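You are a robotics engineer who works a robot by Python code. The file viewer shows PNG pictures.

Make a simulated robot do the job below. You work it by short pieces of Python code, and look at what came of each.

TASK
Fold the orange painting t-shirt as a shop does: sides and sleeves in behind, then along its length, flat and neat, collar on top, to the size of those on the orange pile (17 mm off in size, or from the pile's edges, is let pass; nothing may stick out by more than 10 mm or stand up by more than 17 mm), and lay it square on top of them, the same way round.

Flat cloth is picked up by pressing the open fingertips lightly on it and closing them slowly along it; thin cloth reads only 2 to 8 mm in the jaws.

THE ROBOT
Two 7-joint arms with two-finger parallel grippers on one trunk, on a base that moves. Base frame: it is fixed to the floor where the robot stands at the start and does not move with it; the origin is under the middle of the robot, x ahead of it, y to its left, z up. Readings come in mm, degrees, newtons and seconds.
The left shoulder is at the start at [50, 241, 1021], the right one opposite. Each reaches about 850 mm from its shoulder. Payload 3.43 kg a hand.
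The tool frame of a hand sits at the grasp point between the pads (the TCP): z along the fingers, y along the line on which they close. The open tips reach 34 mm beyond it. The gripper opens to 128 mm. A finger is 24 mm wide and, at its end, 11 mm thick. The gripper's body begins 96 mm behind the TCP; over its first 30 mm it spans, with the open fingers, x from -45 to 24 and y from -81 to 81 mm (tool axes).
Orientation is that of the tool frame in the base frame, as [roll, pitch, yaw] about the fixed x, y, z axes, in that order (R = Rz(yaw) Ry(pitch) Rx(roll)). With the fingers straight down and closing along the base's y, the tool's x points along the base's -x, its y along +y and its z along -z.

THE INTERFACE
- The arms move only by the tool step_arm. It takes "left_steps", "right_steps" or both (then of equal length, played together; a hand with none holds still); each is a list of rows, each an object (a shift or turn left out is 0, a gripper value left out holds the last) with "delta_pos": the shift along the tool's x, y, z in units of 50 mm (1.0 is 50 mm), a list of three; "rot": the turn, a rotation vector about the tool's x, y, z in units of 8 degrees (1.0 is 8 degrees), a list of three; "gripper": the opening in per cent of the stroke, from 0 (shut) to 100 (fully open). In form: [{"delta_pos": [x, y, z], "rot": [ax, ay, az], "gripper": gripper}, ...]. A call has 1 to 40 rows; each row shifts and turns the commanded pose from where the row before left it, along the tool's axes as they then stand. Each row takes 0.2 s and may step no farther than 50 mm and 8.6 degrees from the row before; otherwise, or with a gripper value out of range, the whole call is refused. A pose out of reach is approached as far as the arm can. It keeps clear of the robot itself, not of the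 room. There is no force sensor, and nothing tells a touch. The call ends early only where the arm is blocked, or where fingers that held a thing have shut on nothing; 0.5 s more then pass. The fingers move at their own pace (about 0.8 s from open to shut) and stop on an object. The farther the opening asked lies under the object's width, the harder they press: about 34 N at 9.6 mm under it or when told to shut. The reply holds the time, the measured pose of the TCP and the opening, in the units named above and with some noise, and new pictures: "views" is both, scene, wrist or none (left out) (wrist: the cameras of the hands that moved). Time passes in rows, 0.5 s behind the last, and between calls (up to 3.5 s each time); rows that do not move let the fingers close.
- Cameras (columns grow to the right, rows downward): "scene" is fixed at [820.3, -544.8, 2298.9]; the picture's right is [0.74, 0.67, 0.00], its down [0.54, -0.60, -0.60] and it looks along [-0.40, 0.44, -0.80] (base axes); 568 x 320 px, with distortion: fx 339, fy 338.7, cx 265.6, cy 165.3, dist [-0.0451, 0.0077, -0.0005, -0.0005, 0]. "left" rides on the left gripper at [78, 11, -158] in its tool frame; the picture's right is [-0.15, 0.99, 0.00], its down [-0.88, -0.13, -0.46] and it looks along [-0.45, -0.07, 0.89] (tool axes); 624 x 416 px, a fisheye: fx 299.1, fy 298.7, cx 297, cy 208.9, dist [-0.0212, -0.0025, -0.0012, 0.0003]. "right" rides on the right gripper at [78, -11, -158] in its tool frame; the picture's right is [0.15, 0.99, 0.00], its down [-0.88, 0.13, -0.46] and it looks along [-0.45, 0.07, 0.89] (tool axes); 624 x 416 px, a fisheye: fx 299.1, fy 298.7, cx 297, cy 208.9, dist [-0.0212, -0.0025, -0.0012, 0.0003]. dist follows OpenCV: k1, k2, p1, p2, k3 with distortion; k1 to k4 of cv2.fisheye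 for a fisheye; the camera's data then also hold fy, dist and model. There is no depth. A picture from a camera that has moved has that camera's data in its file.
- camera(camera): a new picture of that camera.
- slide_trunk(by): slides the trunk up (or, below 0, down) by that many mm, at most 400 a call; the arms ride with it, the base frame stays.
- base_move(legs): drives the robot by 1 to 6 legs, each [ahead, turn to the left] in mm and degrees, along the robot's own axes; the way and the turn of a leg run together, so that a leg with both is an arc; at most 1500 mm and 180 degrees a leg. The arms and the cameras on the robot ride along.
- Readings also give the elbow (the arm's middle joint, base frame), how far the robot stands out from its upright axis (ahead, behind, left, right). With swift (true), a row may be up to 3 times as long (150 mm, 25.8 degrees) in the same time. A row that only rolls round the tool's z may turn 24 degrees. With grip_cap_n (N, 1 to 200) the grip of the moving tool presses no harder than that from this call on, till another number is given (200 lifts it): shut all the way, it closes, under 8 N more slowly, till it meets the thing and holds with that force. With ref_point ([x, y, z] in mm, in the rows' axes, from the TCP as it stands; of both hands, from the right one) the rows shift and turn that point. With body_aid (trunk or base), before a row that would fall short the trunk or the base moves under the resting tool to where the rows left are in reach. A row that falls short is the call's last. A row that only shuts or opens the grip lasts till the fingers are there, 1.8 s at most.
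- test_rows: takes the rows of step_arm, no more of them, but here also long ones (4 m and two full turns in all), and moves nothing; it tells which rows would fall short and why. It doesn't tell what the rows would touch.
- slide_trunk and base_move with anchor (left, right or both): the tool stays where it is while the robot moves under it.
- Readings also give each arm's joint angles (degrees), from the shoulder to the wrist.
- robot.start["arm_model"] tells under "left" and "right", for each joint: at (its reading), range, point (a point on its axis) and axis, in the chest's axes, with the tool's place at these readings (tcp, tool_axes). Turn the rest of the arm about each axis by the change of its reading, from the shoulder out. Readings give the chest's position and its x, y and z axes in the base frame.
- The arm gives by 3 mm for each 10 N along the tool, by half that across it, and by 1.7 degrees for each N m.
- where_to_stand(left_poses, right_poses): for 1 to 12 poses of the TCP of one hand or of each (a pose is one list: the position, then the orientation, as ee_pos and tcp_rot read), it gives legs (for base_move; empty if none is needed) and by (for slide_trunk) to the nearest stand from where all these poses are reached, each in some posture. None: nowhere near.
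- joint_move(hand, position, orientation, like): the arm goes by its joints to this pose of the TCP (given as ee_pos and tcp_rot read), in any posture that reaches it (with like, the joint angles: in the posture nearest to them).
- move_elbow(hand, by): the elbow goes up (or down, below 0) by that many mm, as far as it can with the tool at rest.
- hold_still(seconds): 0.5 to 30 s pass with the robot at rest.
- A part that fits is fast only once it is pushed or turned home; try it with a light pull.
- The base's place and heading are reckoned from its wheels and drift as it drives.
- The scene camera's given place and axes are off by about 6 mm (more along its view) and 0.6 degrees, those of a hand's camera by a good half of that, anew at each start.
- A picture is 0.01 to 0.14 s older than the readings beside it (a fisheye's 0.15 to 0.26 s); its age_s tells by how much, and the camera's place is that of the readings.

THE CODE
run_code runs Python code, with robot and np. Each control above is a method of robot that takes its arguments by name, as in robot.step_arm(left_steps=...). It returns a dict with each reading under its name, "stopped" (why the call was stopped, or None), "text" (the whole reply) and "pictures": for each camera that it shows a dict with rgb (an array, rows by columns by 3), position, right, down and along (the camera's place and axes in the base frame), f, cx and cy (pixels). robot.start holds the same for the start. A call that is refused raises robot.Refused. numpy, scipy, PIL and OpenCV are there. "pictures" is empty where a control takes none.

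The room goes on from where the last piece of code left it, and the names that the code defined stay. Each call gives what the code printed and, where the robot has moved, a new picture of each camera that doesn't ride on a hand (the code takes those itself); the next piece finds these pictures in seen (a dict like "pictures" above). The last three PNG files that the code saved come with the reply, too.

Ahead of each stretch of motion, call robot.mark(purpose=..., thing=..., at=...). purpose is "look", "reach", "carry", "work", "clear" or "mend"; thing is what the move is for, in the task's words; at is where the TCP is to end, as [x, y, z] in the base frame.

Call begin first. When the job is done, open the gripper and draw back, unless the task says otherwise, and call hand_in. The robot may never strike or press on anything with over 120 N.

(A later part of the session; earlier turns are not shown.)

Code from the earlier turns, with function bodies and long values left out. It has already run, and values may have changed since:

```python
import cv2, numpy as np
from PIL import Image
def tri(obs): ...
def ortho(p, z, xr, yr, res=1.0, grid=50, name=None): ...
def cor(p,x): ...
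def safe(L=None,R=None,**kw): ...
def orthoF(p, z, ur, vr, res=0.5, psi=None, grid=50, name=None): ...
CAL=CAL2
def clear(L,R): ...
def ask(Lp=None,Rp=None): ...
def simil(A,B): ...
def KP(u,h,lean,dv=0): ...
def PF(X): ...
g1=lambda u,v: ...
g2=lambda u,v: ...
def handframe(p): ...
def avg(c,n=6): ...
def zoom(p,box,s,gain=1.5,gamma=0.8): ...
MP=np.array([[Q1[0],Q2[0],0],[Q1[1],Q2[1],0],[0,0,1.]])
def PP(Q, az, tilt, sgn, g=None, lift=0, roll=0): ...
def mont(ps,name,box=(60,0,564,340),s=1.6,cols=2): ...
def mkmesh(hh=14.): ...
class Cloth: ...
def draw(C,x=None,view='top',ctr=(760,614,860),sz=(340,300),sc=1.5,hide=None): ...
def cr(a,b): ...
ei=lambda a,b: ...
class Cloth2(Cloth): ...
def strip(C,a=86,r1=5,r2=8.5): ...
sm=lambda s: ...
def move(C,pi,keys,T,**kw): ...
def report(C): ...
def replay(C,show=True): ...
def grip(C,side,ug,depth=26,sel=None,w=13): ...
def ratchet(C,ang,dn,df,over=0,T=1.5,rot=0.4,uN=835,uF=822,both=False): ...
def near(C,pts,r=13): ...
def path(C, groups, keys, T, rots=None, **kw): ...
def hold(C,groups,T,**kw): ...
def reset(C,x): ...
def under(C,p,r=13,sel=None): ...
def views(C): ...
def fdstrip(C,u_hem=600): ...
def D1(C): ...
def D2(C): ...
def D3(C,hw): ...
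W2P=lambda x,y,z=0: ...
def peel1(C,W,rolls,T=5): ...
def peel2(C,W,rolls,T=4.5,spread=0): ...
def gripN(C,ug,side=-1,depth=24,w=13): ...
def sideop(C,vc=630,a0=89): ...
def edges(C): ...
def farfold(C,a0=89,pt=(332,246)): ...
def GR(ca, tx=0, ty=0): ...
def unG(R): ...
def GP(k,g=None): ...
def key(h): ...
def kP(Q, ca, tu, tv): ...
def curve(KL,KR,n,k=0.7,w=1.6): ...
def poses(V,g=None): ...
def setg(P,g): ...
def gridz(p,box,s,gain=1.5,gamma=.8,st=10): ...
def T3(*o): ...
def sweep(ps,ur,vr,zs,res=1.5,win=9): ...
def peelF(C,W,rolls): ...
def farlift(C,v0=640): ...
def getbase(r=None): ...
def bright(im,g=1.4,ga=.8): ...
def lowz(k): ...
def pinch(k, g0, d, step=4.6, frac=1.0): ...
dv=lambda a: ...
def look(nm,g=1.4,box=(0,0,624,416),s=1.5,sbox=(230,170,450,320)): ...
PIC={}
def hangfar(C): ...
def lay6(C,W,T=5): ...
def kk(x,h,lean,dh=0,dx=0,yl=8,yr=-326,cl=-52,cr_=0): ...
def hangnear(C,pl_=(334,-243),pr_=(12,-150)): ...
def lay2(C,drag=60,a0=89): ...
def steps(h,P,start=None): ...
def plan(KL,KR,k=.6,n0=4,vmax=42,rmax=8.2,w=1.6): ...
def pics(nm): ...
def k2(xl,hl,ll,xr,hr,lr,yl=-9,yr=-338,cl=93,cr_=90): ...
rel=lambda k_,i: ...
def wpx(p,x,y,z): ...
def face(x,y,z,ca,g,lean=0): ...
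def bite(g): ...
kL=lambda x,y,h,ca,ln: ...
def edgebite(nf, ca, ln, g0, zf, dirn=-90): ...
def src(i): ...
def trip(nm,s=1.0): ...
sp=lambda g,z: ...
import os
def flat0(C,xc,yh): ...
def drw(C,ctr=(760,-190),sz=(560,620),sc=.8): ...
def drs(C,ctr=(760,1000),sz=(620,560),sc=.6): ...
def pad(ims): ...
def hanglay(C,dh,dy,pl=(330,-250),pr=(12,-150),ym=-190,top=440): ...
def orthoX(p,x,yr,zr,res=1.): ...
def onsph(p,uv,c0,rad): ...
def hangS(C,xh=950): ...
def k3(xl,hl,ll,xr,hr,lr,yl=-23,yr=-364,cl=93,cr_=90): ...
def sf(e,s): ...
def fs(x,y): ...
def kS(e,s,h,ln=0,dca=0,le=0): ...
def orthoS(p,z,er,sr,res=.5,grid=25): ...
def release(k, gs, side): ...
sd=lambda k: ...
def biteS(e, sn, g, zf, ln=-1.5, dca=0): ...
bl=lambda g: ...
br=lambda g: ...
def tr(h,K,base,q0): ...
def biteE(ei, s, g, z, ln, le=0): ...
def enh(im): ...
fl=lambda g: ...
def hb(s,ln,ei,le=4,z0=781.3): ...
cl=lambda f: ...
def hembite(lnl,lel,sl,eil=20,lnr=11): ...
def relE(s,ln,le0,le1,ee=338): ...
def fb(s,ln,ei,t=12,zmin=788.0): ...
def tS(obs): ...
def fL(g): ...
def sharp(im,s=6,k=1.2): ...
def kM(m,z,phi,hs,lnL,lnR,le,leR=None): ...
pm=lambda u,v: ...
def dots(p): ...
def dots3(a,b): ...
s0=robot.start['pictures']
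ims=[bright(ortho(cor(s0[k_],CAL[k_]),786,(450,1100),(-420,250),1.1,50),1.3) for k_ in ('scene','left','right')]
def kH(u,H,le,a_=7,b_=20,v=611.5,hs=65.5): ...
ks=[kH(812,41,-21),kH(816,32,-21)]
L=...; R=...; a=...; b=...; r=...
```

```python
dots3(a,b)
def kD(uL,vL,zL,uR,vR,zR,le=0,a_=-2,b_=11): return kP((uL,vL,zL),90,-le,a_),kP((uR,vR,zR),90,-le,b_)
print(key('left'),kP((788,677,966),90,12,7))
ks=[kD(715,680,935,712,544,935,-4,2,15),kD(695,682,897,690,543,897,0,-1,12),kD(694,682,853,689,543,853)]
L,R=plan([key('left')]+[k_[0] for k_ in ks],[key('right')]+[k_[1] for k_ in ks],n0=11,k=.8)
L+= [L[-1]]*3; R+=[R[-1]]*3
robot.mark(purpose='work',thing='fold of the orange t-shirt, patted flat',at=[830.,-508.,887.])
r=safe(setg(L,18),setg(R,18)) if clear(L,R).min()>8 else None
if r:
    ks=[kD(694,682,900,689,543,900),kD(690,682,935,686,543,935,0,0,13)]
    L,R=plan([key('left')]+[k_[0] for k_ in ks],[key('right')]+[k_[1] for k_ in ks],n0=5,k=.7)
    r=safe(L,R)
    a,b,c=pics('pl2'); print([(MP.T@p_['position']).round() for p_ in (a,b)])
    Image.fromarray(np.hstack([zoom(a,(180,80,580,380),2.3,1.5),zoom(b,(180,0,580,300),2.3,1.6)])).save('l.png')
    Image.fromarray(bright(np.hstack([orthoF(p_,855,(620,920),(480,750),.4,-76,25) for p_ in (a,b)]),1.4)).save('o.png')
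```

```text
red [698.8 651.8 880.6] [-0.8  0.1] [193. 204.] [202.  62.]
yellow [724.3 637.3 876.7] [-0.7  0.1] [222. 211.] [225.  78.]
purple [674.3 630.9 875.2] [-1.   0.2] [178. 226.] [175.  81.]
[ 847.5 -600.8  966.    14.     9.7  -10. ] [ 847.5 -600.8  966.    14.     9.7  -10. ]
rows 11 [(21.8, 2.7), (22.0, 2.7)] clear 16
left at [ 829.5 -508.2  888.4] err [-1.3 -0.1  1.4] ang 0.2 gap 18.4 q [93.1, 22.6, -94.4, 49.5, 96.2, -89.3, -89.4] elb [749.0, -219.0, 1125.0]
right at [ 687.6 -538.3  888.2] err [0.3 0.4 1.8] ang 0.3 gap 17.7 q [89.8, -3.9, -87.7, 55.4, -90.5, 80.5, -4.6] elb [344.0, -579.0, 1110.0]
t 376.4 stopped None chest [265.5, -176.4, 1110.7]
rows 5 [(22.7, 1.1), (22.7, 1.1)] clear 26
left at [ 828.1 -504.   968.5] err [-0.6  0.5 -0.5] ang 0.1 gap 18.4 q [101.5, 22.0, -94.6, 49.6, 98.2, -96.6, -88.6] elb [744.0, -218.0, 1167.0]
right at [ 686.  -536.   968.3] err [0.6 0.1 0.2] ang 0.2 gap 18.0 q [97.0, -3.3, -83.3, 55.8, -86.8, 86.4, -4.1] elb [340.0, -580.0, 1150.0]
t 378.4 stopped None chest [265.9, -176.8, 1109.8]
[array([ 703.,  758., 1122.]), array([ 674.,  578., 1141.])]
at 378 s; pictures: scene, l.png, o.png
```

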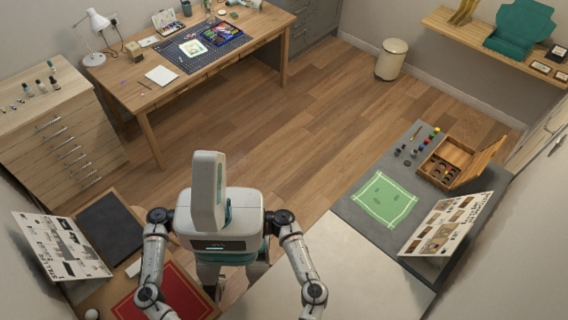

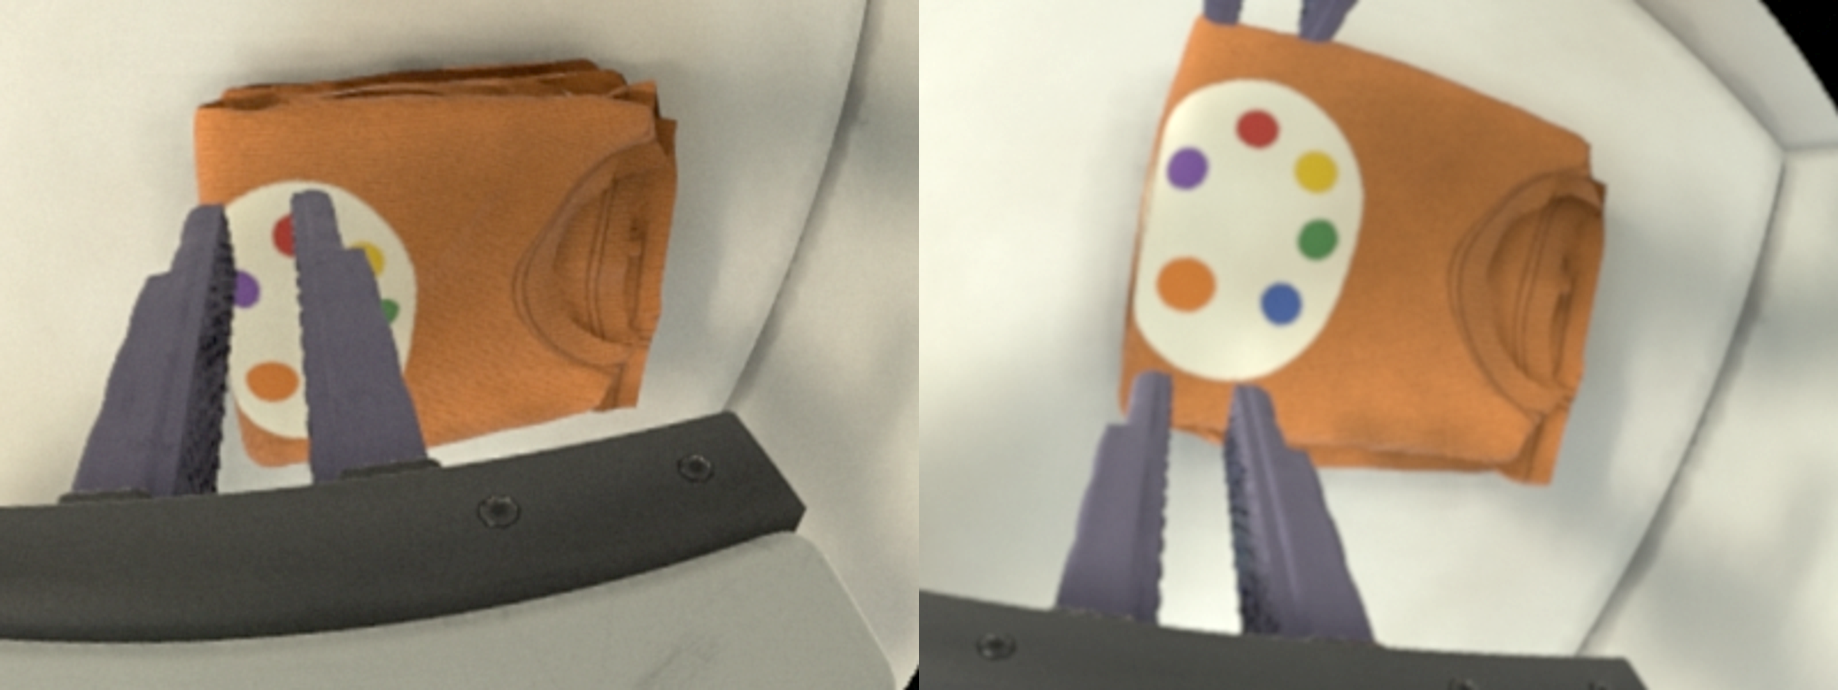

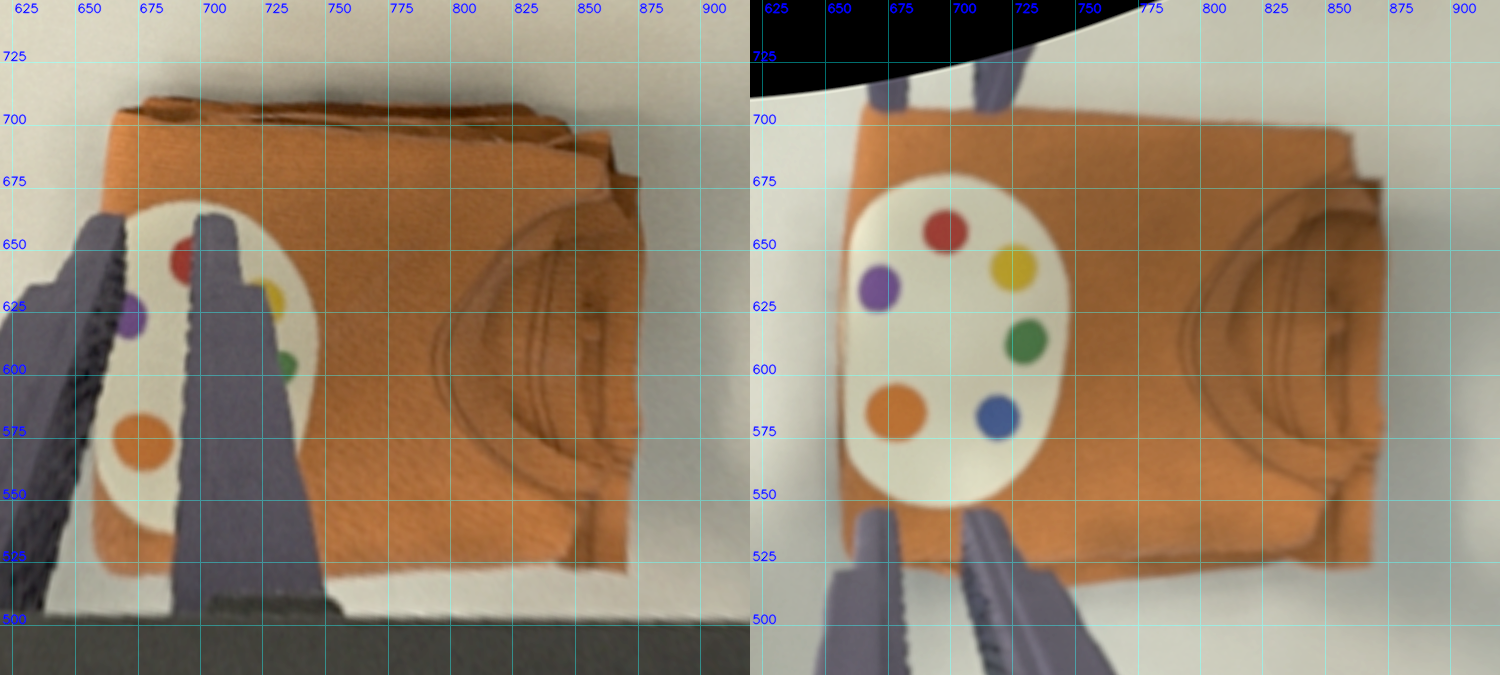

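```python
a=cor(avg('left',24),CAL['left']); b=cor(avg('right',24),CAL['right']); PIC['pl2']=(a,b,c)
def sweep(pa,pb,zs,ur=(640,890),vr=(505,715),res=.7,s1=1.5,s2=12,win=14,du=0):
    sc=[]
    def bp(im):
        g=np.log(im.astype(np.float32)[...,0]+10); return cv2.GaussianBlur(g,(0,0),s1/res)-cv2.GaussianBlur(g,(0,0),s2/res)
    G=lambda x:cv2.GaussianBlur(x,(0,0),win/res/2)
    for z in zs:
        A=bp(orthoF(pa,z,(ur[0]+du,ur[1]+du),vr,res,-76,0)); B=bp(orthoF(pb,z,ur,vr,res,-76,0))
        A=A[:B.shape[0],:B.shape[1]]; B=B[:A.shape[0],:A.shape[1]]
        A=A-G(A); B=B-G(B); sc.append(G(A*B)/np.sqrt(G(A*A)*G(B*B)+1e-12))
    sc=np.array(sc); return zs[sc.argmax(0)],sc.max(0)
zs=np.arange(836,900,1.5); Z,Q=sweep(a,b,zs,du=1,s1=1.2,s2=6,win=18)
print('   ',' '.join('%4d'%u for u in range(660,880,15)))
for v in range(690,520,-15):
    print(v,' '.join(('%4d'%(Z[int((715-v)/.7),int((u-640)/.7)]-839) if Q[int((715-v)/.7),int((u-640)/.7)]>.7 else '   .') for u in range(660,880,15)))
Image.fromarray(np.hstack([sharp(bright(orthoF(p_,855,(790,900),(505,715),.2,-76,10),1.6),10,.8) for p_ in (a,b)])).save('o.png')
Image.fromarray(sharp(zoom(a,(250,95,490,165),7,1.9,.75),7,.8)).save('l.png')
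```

```text
660  675  690  705  720  735  750  765  780  795  810  825  840  855  870
690    .    .    .    .    .    .    .   10    .    .    .    .    .    .    .
675    .    .    .    .    .    .    .    .    .    .    .    .    .    .    .
660    .    .    .    .    .   36   36    .   31   31   30   28   28    .    .
645    .    .    .    .    .    .   36   33   30   30   28   27   27    .    .
630    .    .    .    .    .    .   34   30   28   30   28   24   21   19   19
615    .    .    .    .    .    .   31   28   27   25   22   19   21   21   21
600    .    .    .    .    .    .   30   27   24   22   21   19   19   18   18
585    .    .    .    .    .    .    .    .   24   22   21   19   19   18   18
570    .    .    .    .    .    .    .    .    .   22   22   21   21    .   19
555    .    .    .    .    .    .    .    .    .    .   22   22   24   22   18
540    .    .    .    .    .    .    .    .   49   51    .    .    .    .    .
525    .    .    .    .    .    .    .    .   49   51   15    .    .    .    .
at 378 s; pictures: o.png, l.png
```

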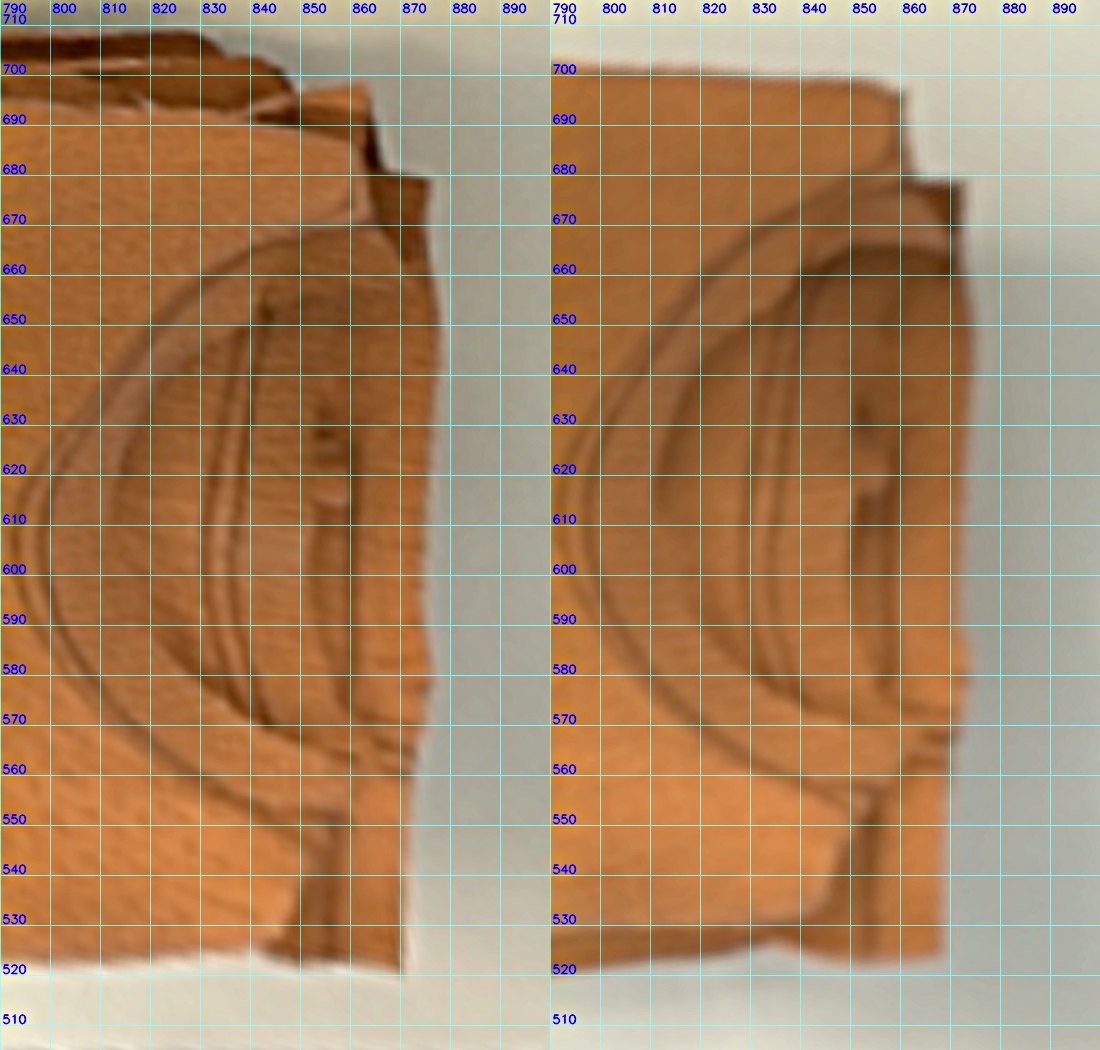

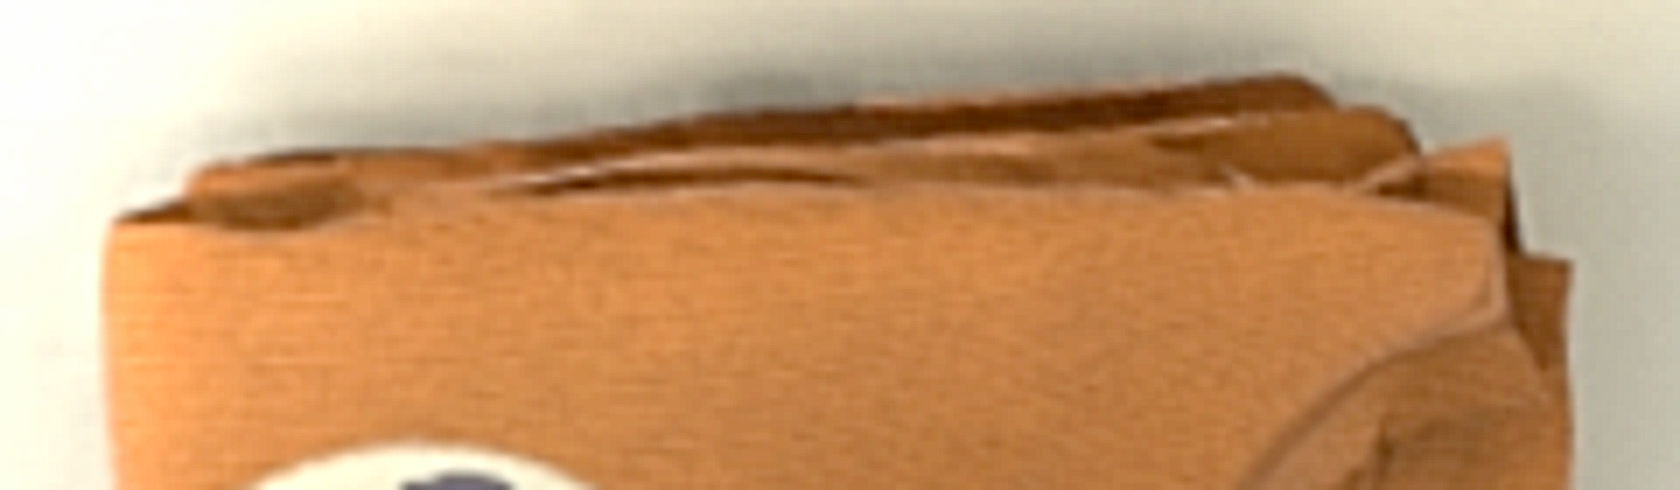

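```python
KL=[key('left'),kP((728,660,915),90,4,0),kP((741,648,893),90,4,0),kP((742,648,856.5),90,4,0)]
KR=[key('right'),kP((672,505,955),90,2,16),kP((655,480,975),90,4,18),kP((640,465,990),90,5,19)]
L,R=plan(KL,KR,n0=9,k=.8); n=len(L)
L=setg(L,list(np.interp(range(n),[0,4],[22,30]))); R=setg(R,list(np.interp(range(n),[0,n-2],[24,80])))
L+=[L[-1]]*2; R+=[R[-1]]*2
robot.mark(purpose='work',thing='top of the folded orange t-shirt, patted flat',at=[808.,-561.,890.])
r=safe(L,R) if clear(L,R).min()>8 else None
if r:
    L,_=plan([key('left'),kP((741,648,905),90,4,0),kP((700,645,965),90,3,3),kP((640,650,990),90,2,6)],None,n0=9,k=.7); n=len(L)
    robot.mark(purpose='clear',thing='folded orange t-shirt on the pile',at=[782.,-463.,1024.])
    r=safe(setg(L,list(np.interp(range(n),[2,n-2],[30,80]))),None)
    a=cor(avg('left',16),CAL['left']); b=cor(avg('right',16),CAL['right']); PIC['pl3']=(a,b,c); print([(MP.T@p_['position']).round() for p_ in (a,b)])
    Image.fromarray(np.hstack([zoom(a,(220,60,620,360),2.3,1.5),zoom(b,(220,0,620,300),2.3,1.6)])).save('l.png')
    Image.fromarray(bright(np.hstack([orthoF(p_,855,(620,920),(480,750),.4,-76,25) for p_ in (a,b)]),1.4)).save('o.png')
```

```text
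rows 9 [(16.0, 1.4), (20.7, 1.6)] clear 30
left at [ 807.1 -560.3  890.8] err [-0.6  0.6  0.4] ang 0.1 gap 28.2 q [93.4, 14.6, -95.5, 43.4, 95.6, -85.2, -87.6] elb [724.0, -254.0, 1128.0]
right at [ 594.6 -507.5 1022.2] err [0.  0.8 0.2] ang 0.3 gap 79.6 q [101.6, 15.8, -79.7, 94.3, -88.0, 85.8, 16.4] elb [255.0, -640.0, 1176.0]
t 380.7 stopped None chest [265.8, -176.6, 1111.7]
rows 9 [(31.0, 1.6)] clear None
left at [ 781.2 -462.5 1023.3] err [-0.6  1.  -0.5] ang 0.4 gap 79.9 q [109.7, 31.5, -94.6, 76.0, 98.5, -99.3, -72.1] elb [760.0, -164.0, 1203.0]
t 383.0 stopped None chest [265.9, -176.9, 1111.4]
[array([ 644.,  706., 1185.]), array([ 610.,  479., 1197.])]
at 383 s; pictures: scene, l.png, o.png
```

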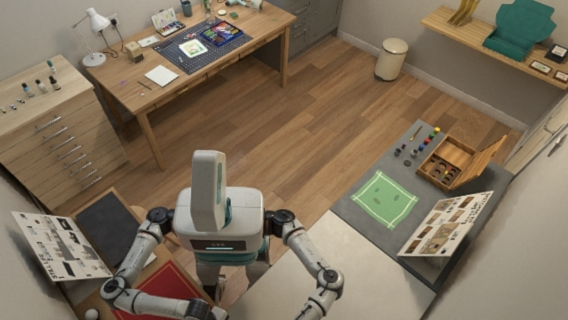

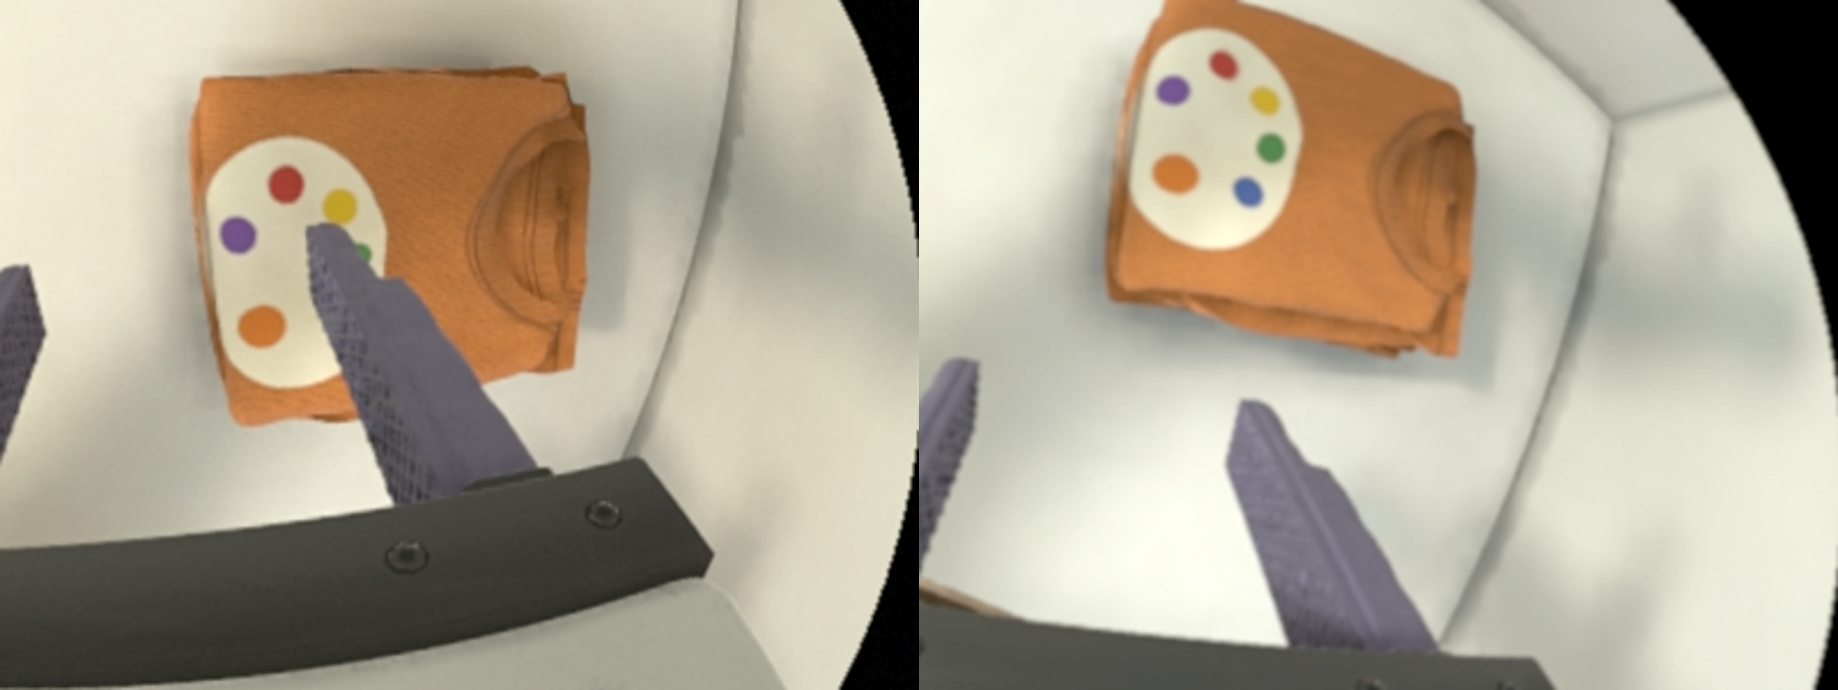

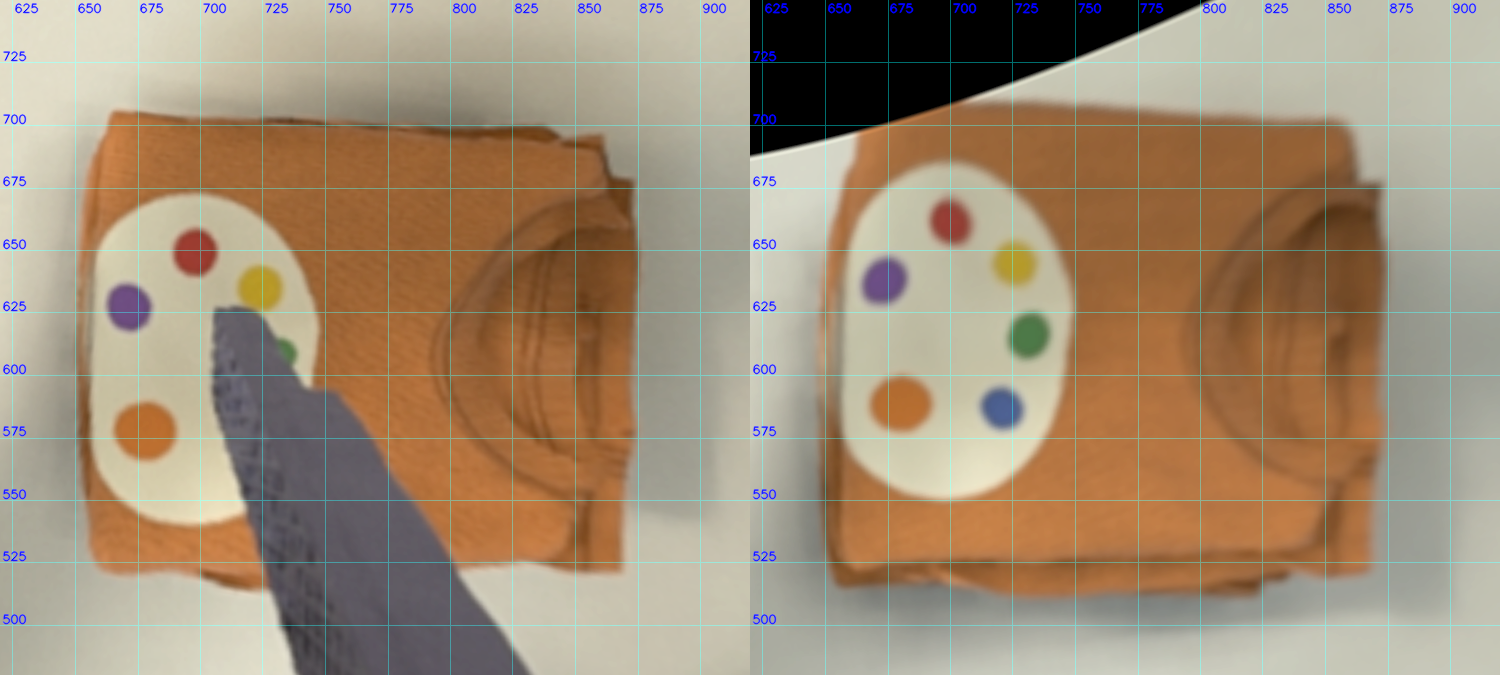

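```python
b=cor(avg('right',30),CAL['right']); a=cor(avg('left',20),CAL['left'])
Image.fromarray(sharp(gridz(b,(290,95,470,175),9,1.9,.8,10),12,1.0)).save('l.png')
def outline(p,z,ur=(630,900),vr=(490,730),res=.25):
    im=orthoF(p,z,ur,vr,res,-76,0).astype(float); s=(im[...,0]-im[...,2])/(im[...,0]+8)
    return s,lambda u:int((u-ur[0])/res),lambda r_:vr[1]-r_*res
for nm,p_ in (('L now',a),('R now',b),('L pl2',PIC['pl2'][0]),('R pl2',PIC['pl2'][1]),('R pl1',PIC['pl1'][1])):
    s,cu,rv=outline(p_,848); o=[]
    for u in range(665,875,15):
        k=np.where(s[:,cu(u)]>.36)[0]; o.append('%d:%.0f' %(u,rv(k.max())) if len(k) else '')
    print(nm,(MP.T@p_['position']).round(),' '.join(o))
for nm,p_ in (('L now',a),('L pl2',PIC['pl2'][0]),('L pl1',PIC['pl1'][0])):
    s,cu,rv=outline(p_,855); o=[]
    for u in range(665,875,15):
        k=np.where(s[:,cu(u)]>.36)[0]; o.append('%d:%.0f' %(u,rv(k.min())) if len(k) else '')
    print('far',nm,' '.join(o))
for nm,p_ in (('pile L',PIC['cy1'][0]),('pile R',PIC['cy1'][1]),('pile hm0',PIC['hm0'][0]),('pile lay4',PIC['lay4'][1])):
    s,cu,rv=outline(p_,828); o=[]
    for u in range(725,850,20):
        k=np.where(s[:,cu(u)]>.36)[0]; o.append('%d:%.0f-%.0f' %(u,rv(k.max()),rv(k.min())) if len(k) else '')
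    print(nm,(MP.T@p_['position']).round(),' '.join(o))
```

```text
L now [ 644.  706. 1185.] 665:517 680:517 695:517 710:512 725:510 740:644 755:591 770:574 785:550 800:528 815:520 830:521 845:520 860:518
R now [ 610.  479. 1197.] 665:516 680:517 695:518 710:516 725:513 740:512 755:512 770:514 785:514 800:513 815:513 830:518 845:522 860:521
L pl2 [ 703.  758. 1122.] 665:515 680:514 695:634 710:665 725:632 740:558 755:513 770:514 785:516 800:516 815:516 830:518 845:519 860:517
R pl2 [ 674.  578. 1141.] 665:545 680:526 695:520 710:546 725:535 740:521 755:515 770:517 785:518 800:520 815:522 830:524 845:523 860:522
R pl1 [ 734.  556. 1168.] 665:521 680:521 695:519 710:515 725:514 740:514 755:514 770:534 785:560 800:519 815:521 830:522 845:558 860:557
far L now 665:705 680:705 695:703 710:703 725:703 740:703 755:702 770:701 785:701 800:700 815:699 830:700 845:695 860:696
far L pl2 665:704 680:711 695:711 710:709 725:709 740:709 755:709 770:709 785:709 800:709 815:709 830:708 845:702 860:698
far L pl1 665:679 680:705 695:706 710:705 725:704 740:704 755:704 770:704 785:704 800:704 815:704 830:704 845:702 860:698
pile L [ 626.  744. 1244.] 725:521-701 745:518-701 765:518-701 785:518-701 805:518-701 825:517-700 845:517-699
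pile R [ 598.  567. 1258.] 725:522-700 745:522-702 765:521-703 785:520-703 805:520-704 825:520-704 845:522-704
pile hm0 [ 621.  681. 1013.] 725:518-643 745:515-646 765:514-642 785:514-636 805:514-631 825:514-621 845:514-586
pile lay4 [ 459.  656. 1272.] 725:521-700 745:520-701 765:521-702 785:612-702 805:637-702 825:661-702 845:685-702
at 383 s; pictures: l.png
```

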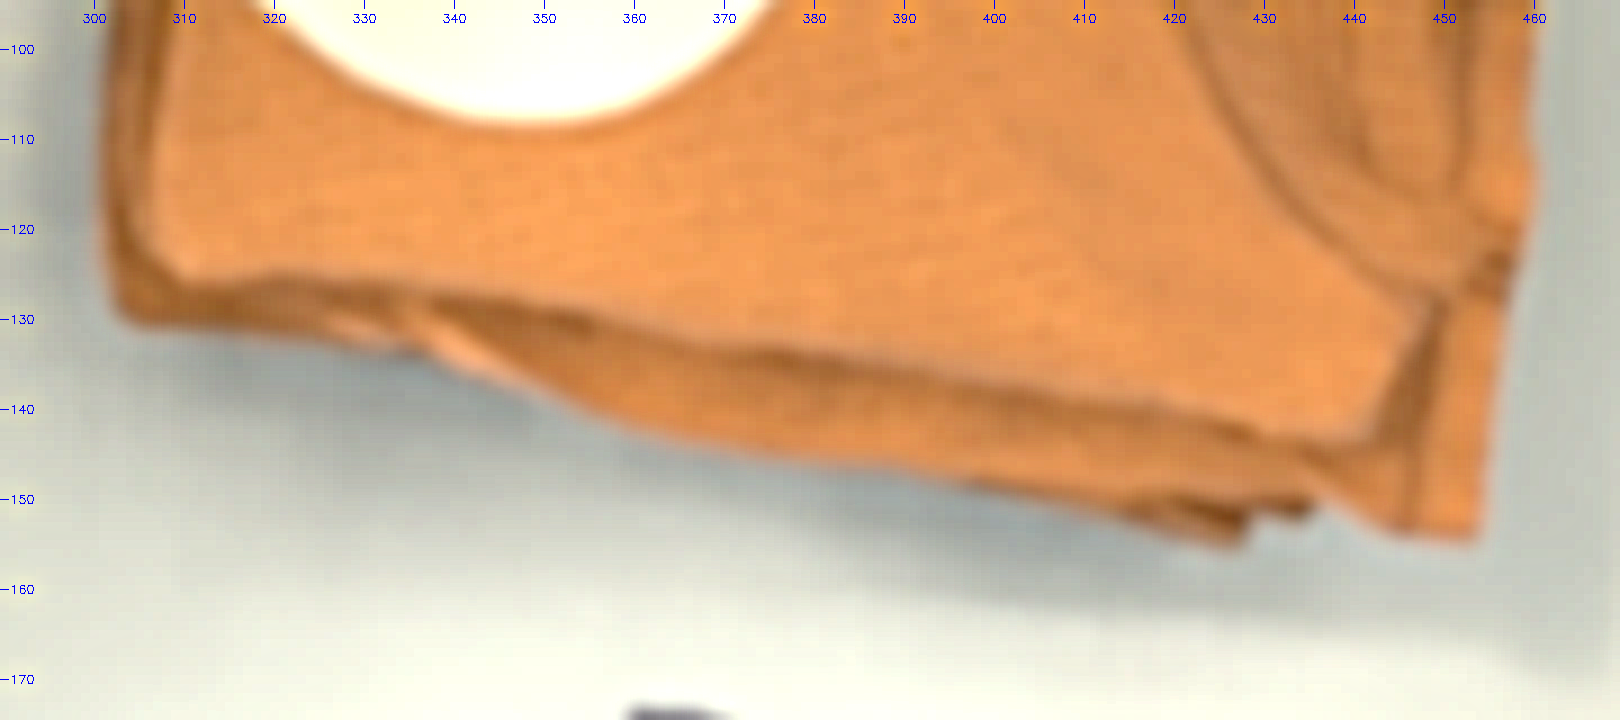

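```python
KL=[key('left'),kP((700,650,950),90,3,3),kP((741,652,895),90,4,0),kP((742,652,858),90,4,0)]
KR=[key('right'),kP((700,470,935),90,5,18),kP((742,482,868),90,5,18),kP((746,492,840),90,5,18)]
L,R=plan(KL,KR,n0=12,k=.75); n=len(L)
L=setg(L,list(np.interp(range(n),[0,n-4],[80,30]))); R=setg(R,list(np.interp(range(n),[0,n-4],[80,24])))
vs=[496,503,509,514,517,517,517]
R+=[GP(kP((746,v,840),90,5,18),24) for v in vs]; L+=[L[-1]]*len(vs)
robot.mark(purpose='work',thing='near edge of the folded orange t-shirt, tucked in',at=[671.,-598.,872.])
print(clear(L,R).min())
r=safe(L,R) if clear(L,R).min()>8 else None
if r:
    bt=cor(avg('right',6),CAL['right'])
    L,R=plan([key('left'),kP((742,652,880),90,4,0),kP((715,652,945),90,3,2),kP((640,650,990),90,2,6)],[key('right'),kP((746,494,843),90,5,18),kP((712,472,915),90,5,18),kP((640,465,990),90,5,19)],n0=11,k=.7); n=len(L)
    robot.mark(purpose='clear',thing='folded orange t-shirt on the pile',at=[782.,-463.,1024.])
    r=safe(setg(L,list(np.interp(range(n),[4,n-2],[30,80]))),setg(R,list(np.interp(range(n),[4,n-2],[24,80]))))
    a=cor(avg('left',16),CAL['left']); b=cor(avg('right',20),CAL['right']); PIC['pl4']=(a,b,c)
    Image.fromarray(np.hstack([zoom(bt,(180,40,480,260),3,1.6),zoom(b,(260,0,500,176),3.75,1.6)])).save('l.png')
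    Image.fromarray(bright(np.hstack([orthoF(p_,855,(620,920),(480,750),.4,-76,25) for p_ in (a,b)]),1.4)).save('o.png')
    for nm,p_ in (('L',a),('R',b)):
        s,cu,rv=outline(p_,848); print(nm,' '.join('%d:%.0f' %(u,rv(np.where(s[:,cu(u)]>.36)[0].max())) for u in range(665,865,15)))
    s,cu,rv=outline(a,855); print('far',' '.join('%d:%.0f' %(u,rv(np.where(s[:,cu(u)]>.36)[0].min())) for u in range(665,865,15)))
```

```text
rows 12 [(21.4, 1.2), (25.2, 0.3)] clear 65
39.852345290240294
left at [ 811.1 -559.7  892. ] err [-0.5  0.2  0.1] ang 0.1 gap 29.9 q [93.6, 14.4, -95.7, 42.4, 95.8, -85.3, -88.4] elb [723.0, -255.0, 1129.0]
right at [ 671.  -597.7  872.1] err [-0.2  0.8 -0.1] ang 0.3 gap 24.1 q [86.7, 7.9, -87.7, 66.6, -97.3, 72.1, -4.9] elb [296.0, -622.0, 1095.0]
t 386.8 stopped None chest [265.7, -176.7, 1111.6]
rows 11 [(22.3, 0.9), (31.0, 0.3)] clear 50
left at [ 781.1 -463.2 1023.1] err [-0.7  0.3 -0.7] ang 0.4 gap 80.2 q [109.6, 31.3, -94.6, 75.5, 98.6, -99.4, -72.7] elb [760.0, -165.0, 1203.0]
right at [ 594.7 -507.9 1022.4] err [0.1 0.4 0.4] ang 0.2 gap 79.6 q [101.0, 15.7, -79.0, 94.1, -88.3, 86.3, 16.2] elb [256.0, -640.0, 1174.0]
t 389.5 stopped None chest [265.9, -176.9, 1112.2]
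L 665:521 680:521 695:520 710:516 725:516 740:646 755:590 770:571 785:548 800:526 815:522 830:524 845:522 860:520
R 665:520 680:520 695:521 710:520 725:519 740:518 755:518 770:516 785:516 800:516 815:515 830:520 845:524 860:523
far 665:708 680:709 695:707 710:707 725:706 740:706 755:706 770:704 785:704 800:702 815:701 830:702 845:698 860:699
at 389 s; pictures: scene, l.png, o.png
```

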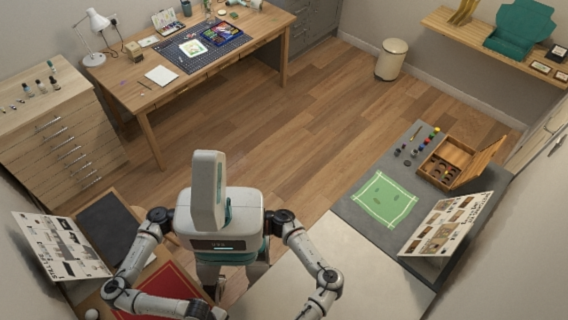

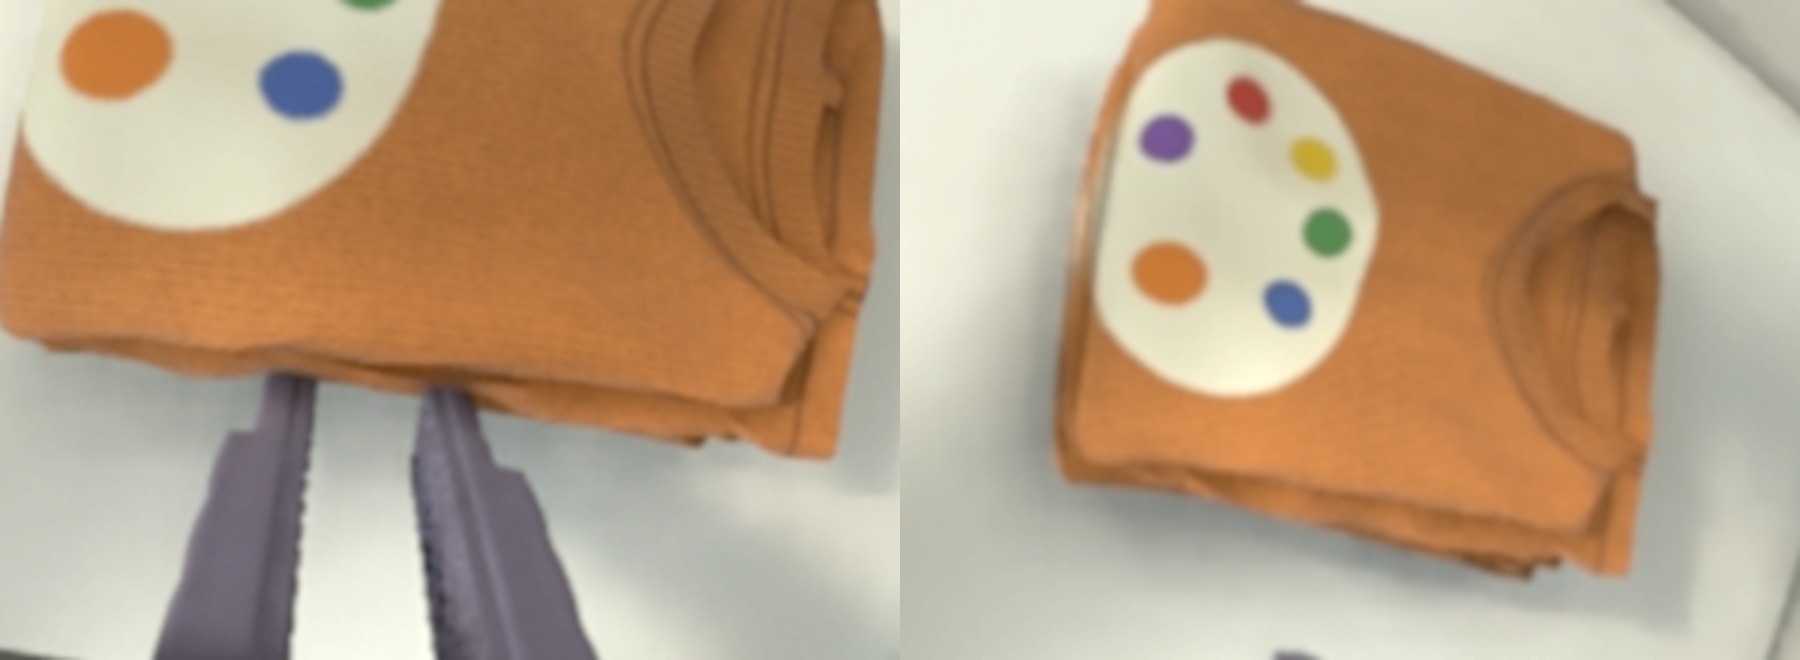

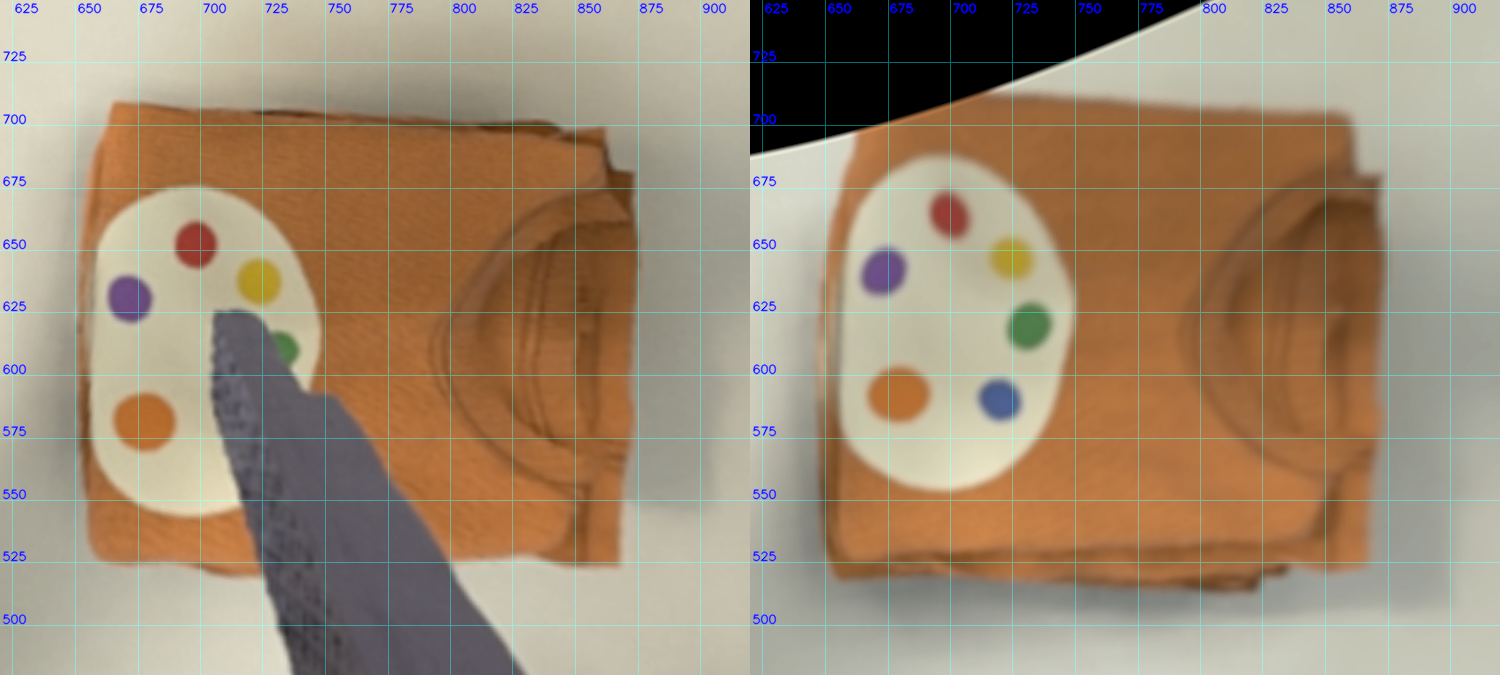

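```python
a=cor(avg('left',20),CAL['left']); b=cor(avg('right',24),CAL['right'])
dots3(a,b)
Z,Q=sweep(a,b,zs,du=-1,s1=1.2,s2=6,win=18)
print('   ',' '.join('%4d'%u for u in range(660,880,15)))
for v in range(690,520,-15):
    print(v,' '.join(('%4d'%(Z[int((715-v)/.7),int((u-640)/.7)]-839) if Q[int((715-v)/.7),int((u-640)/.7)]>.75 else '   .') for u in range(660,880,15)))
c=cor(avg('scene',4),CAL['scene']); s0c=robot.start['pictures']['scene']
Image.fromarray(np.hstack([zoom(s0c,(0,0,568,320),1.6,1.1),zoom(c,(0,0,568,320),1.6,1.1)])).save('s.png')
Image.fromarray(zoom(a,(280,70,500,260),5,1.5)).save('l.png')
```

```text
red [695.3 654.8 871.5] [-0.3 -0. ] [344. 136.] [352.  26.]
yellow [720.4 640.2 868.1] [-0. -0.] [367. 146.] [370.  42.]
green [ 498.3  818.8 1590.8] [-1377.8 -1166.7] [378. 167.] [331. 369.]
purple [670.5 634.1 870.1] [-0. -0.] [323. 158.] [331.  37.]
     660  675  690  705  720  735  750  765  780  795  810  825  840  855  870
690    .    .    .    .    .    .    .    .    .    .    .    .    .    .    .
675    .    .    .    .    .    .    .    .    .    .    .    .    .    .    .
660    .   31   31   30   28   27   27    .    .   33   30   30    .    .    .
645   31   31   31    .    .   27   27    .   34   33    .   28   28    .    .
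630   30   31    .    .    .    .   30   28   33   33   28    .    .    .    .
615   30   31    .    .    .    .   30    .    .    .    .    .   24    .    .
600    9   30    .    .    .    .    .    .    .   19   19    .    .   13   10
585    9    .    .    .    .    .    .    .    .   21   19   19    .   18   15
570    .    .    .    .    .    .    .    .    .    .   21   21    .    .   16
555    .   30    .    .    .    .    .    .    .    .    .   22    .    .    .
540    .    .    .    .    .    .    .    .    .    .    .    .    .    .    .
525    .    .    .    .    .    .    .    .    .    .    .    .    .    .    .
at 389 s; pictures: s.png, l.png
```

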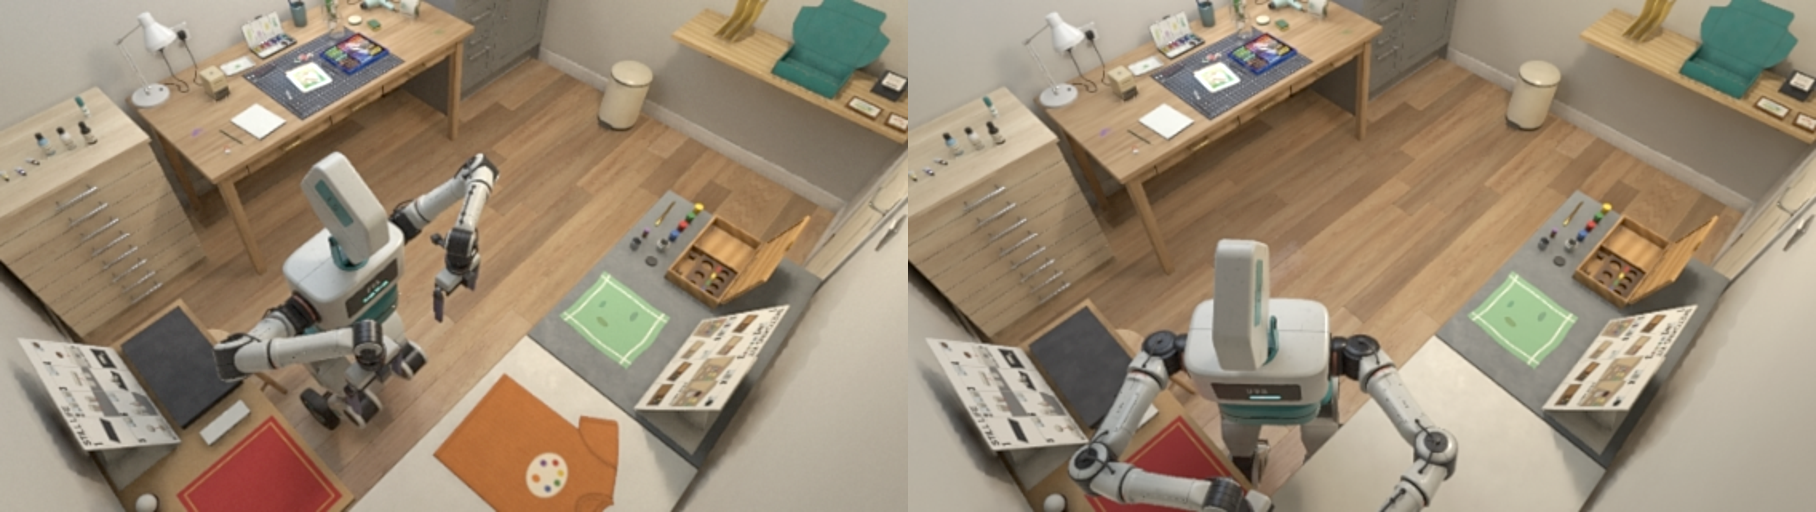

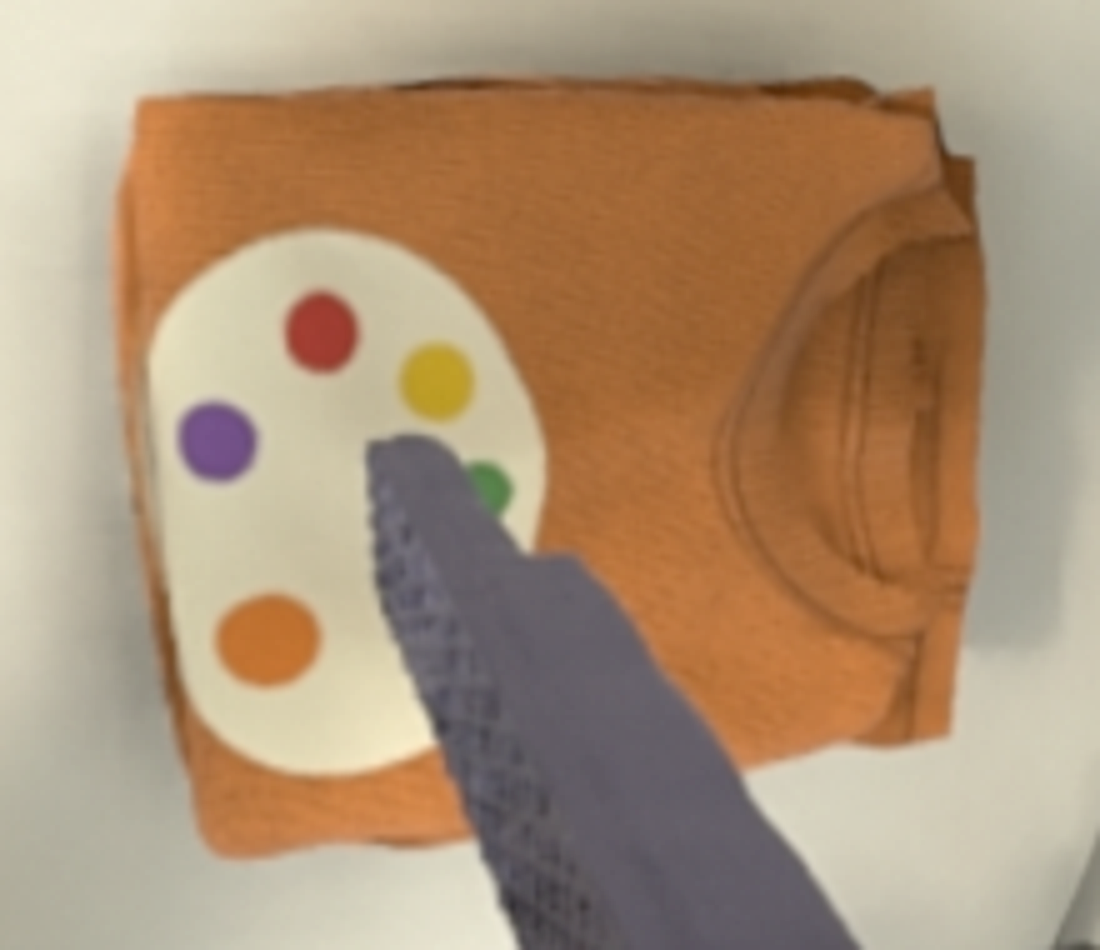

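Request:
hand_in()

```text
Handed in.
```

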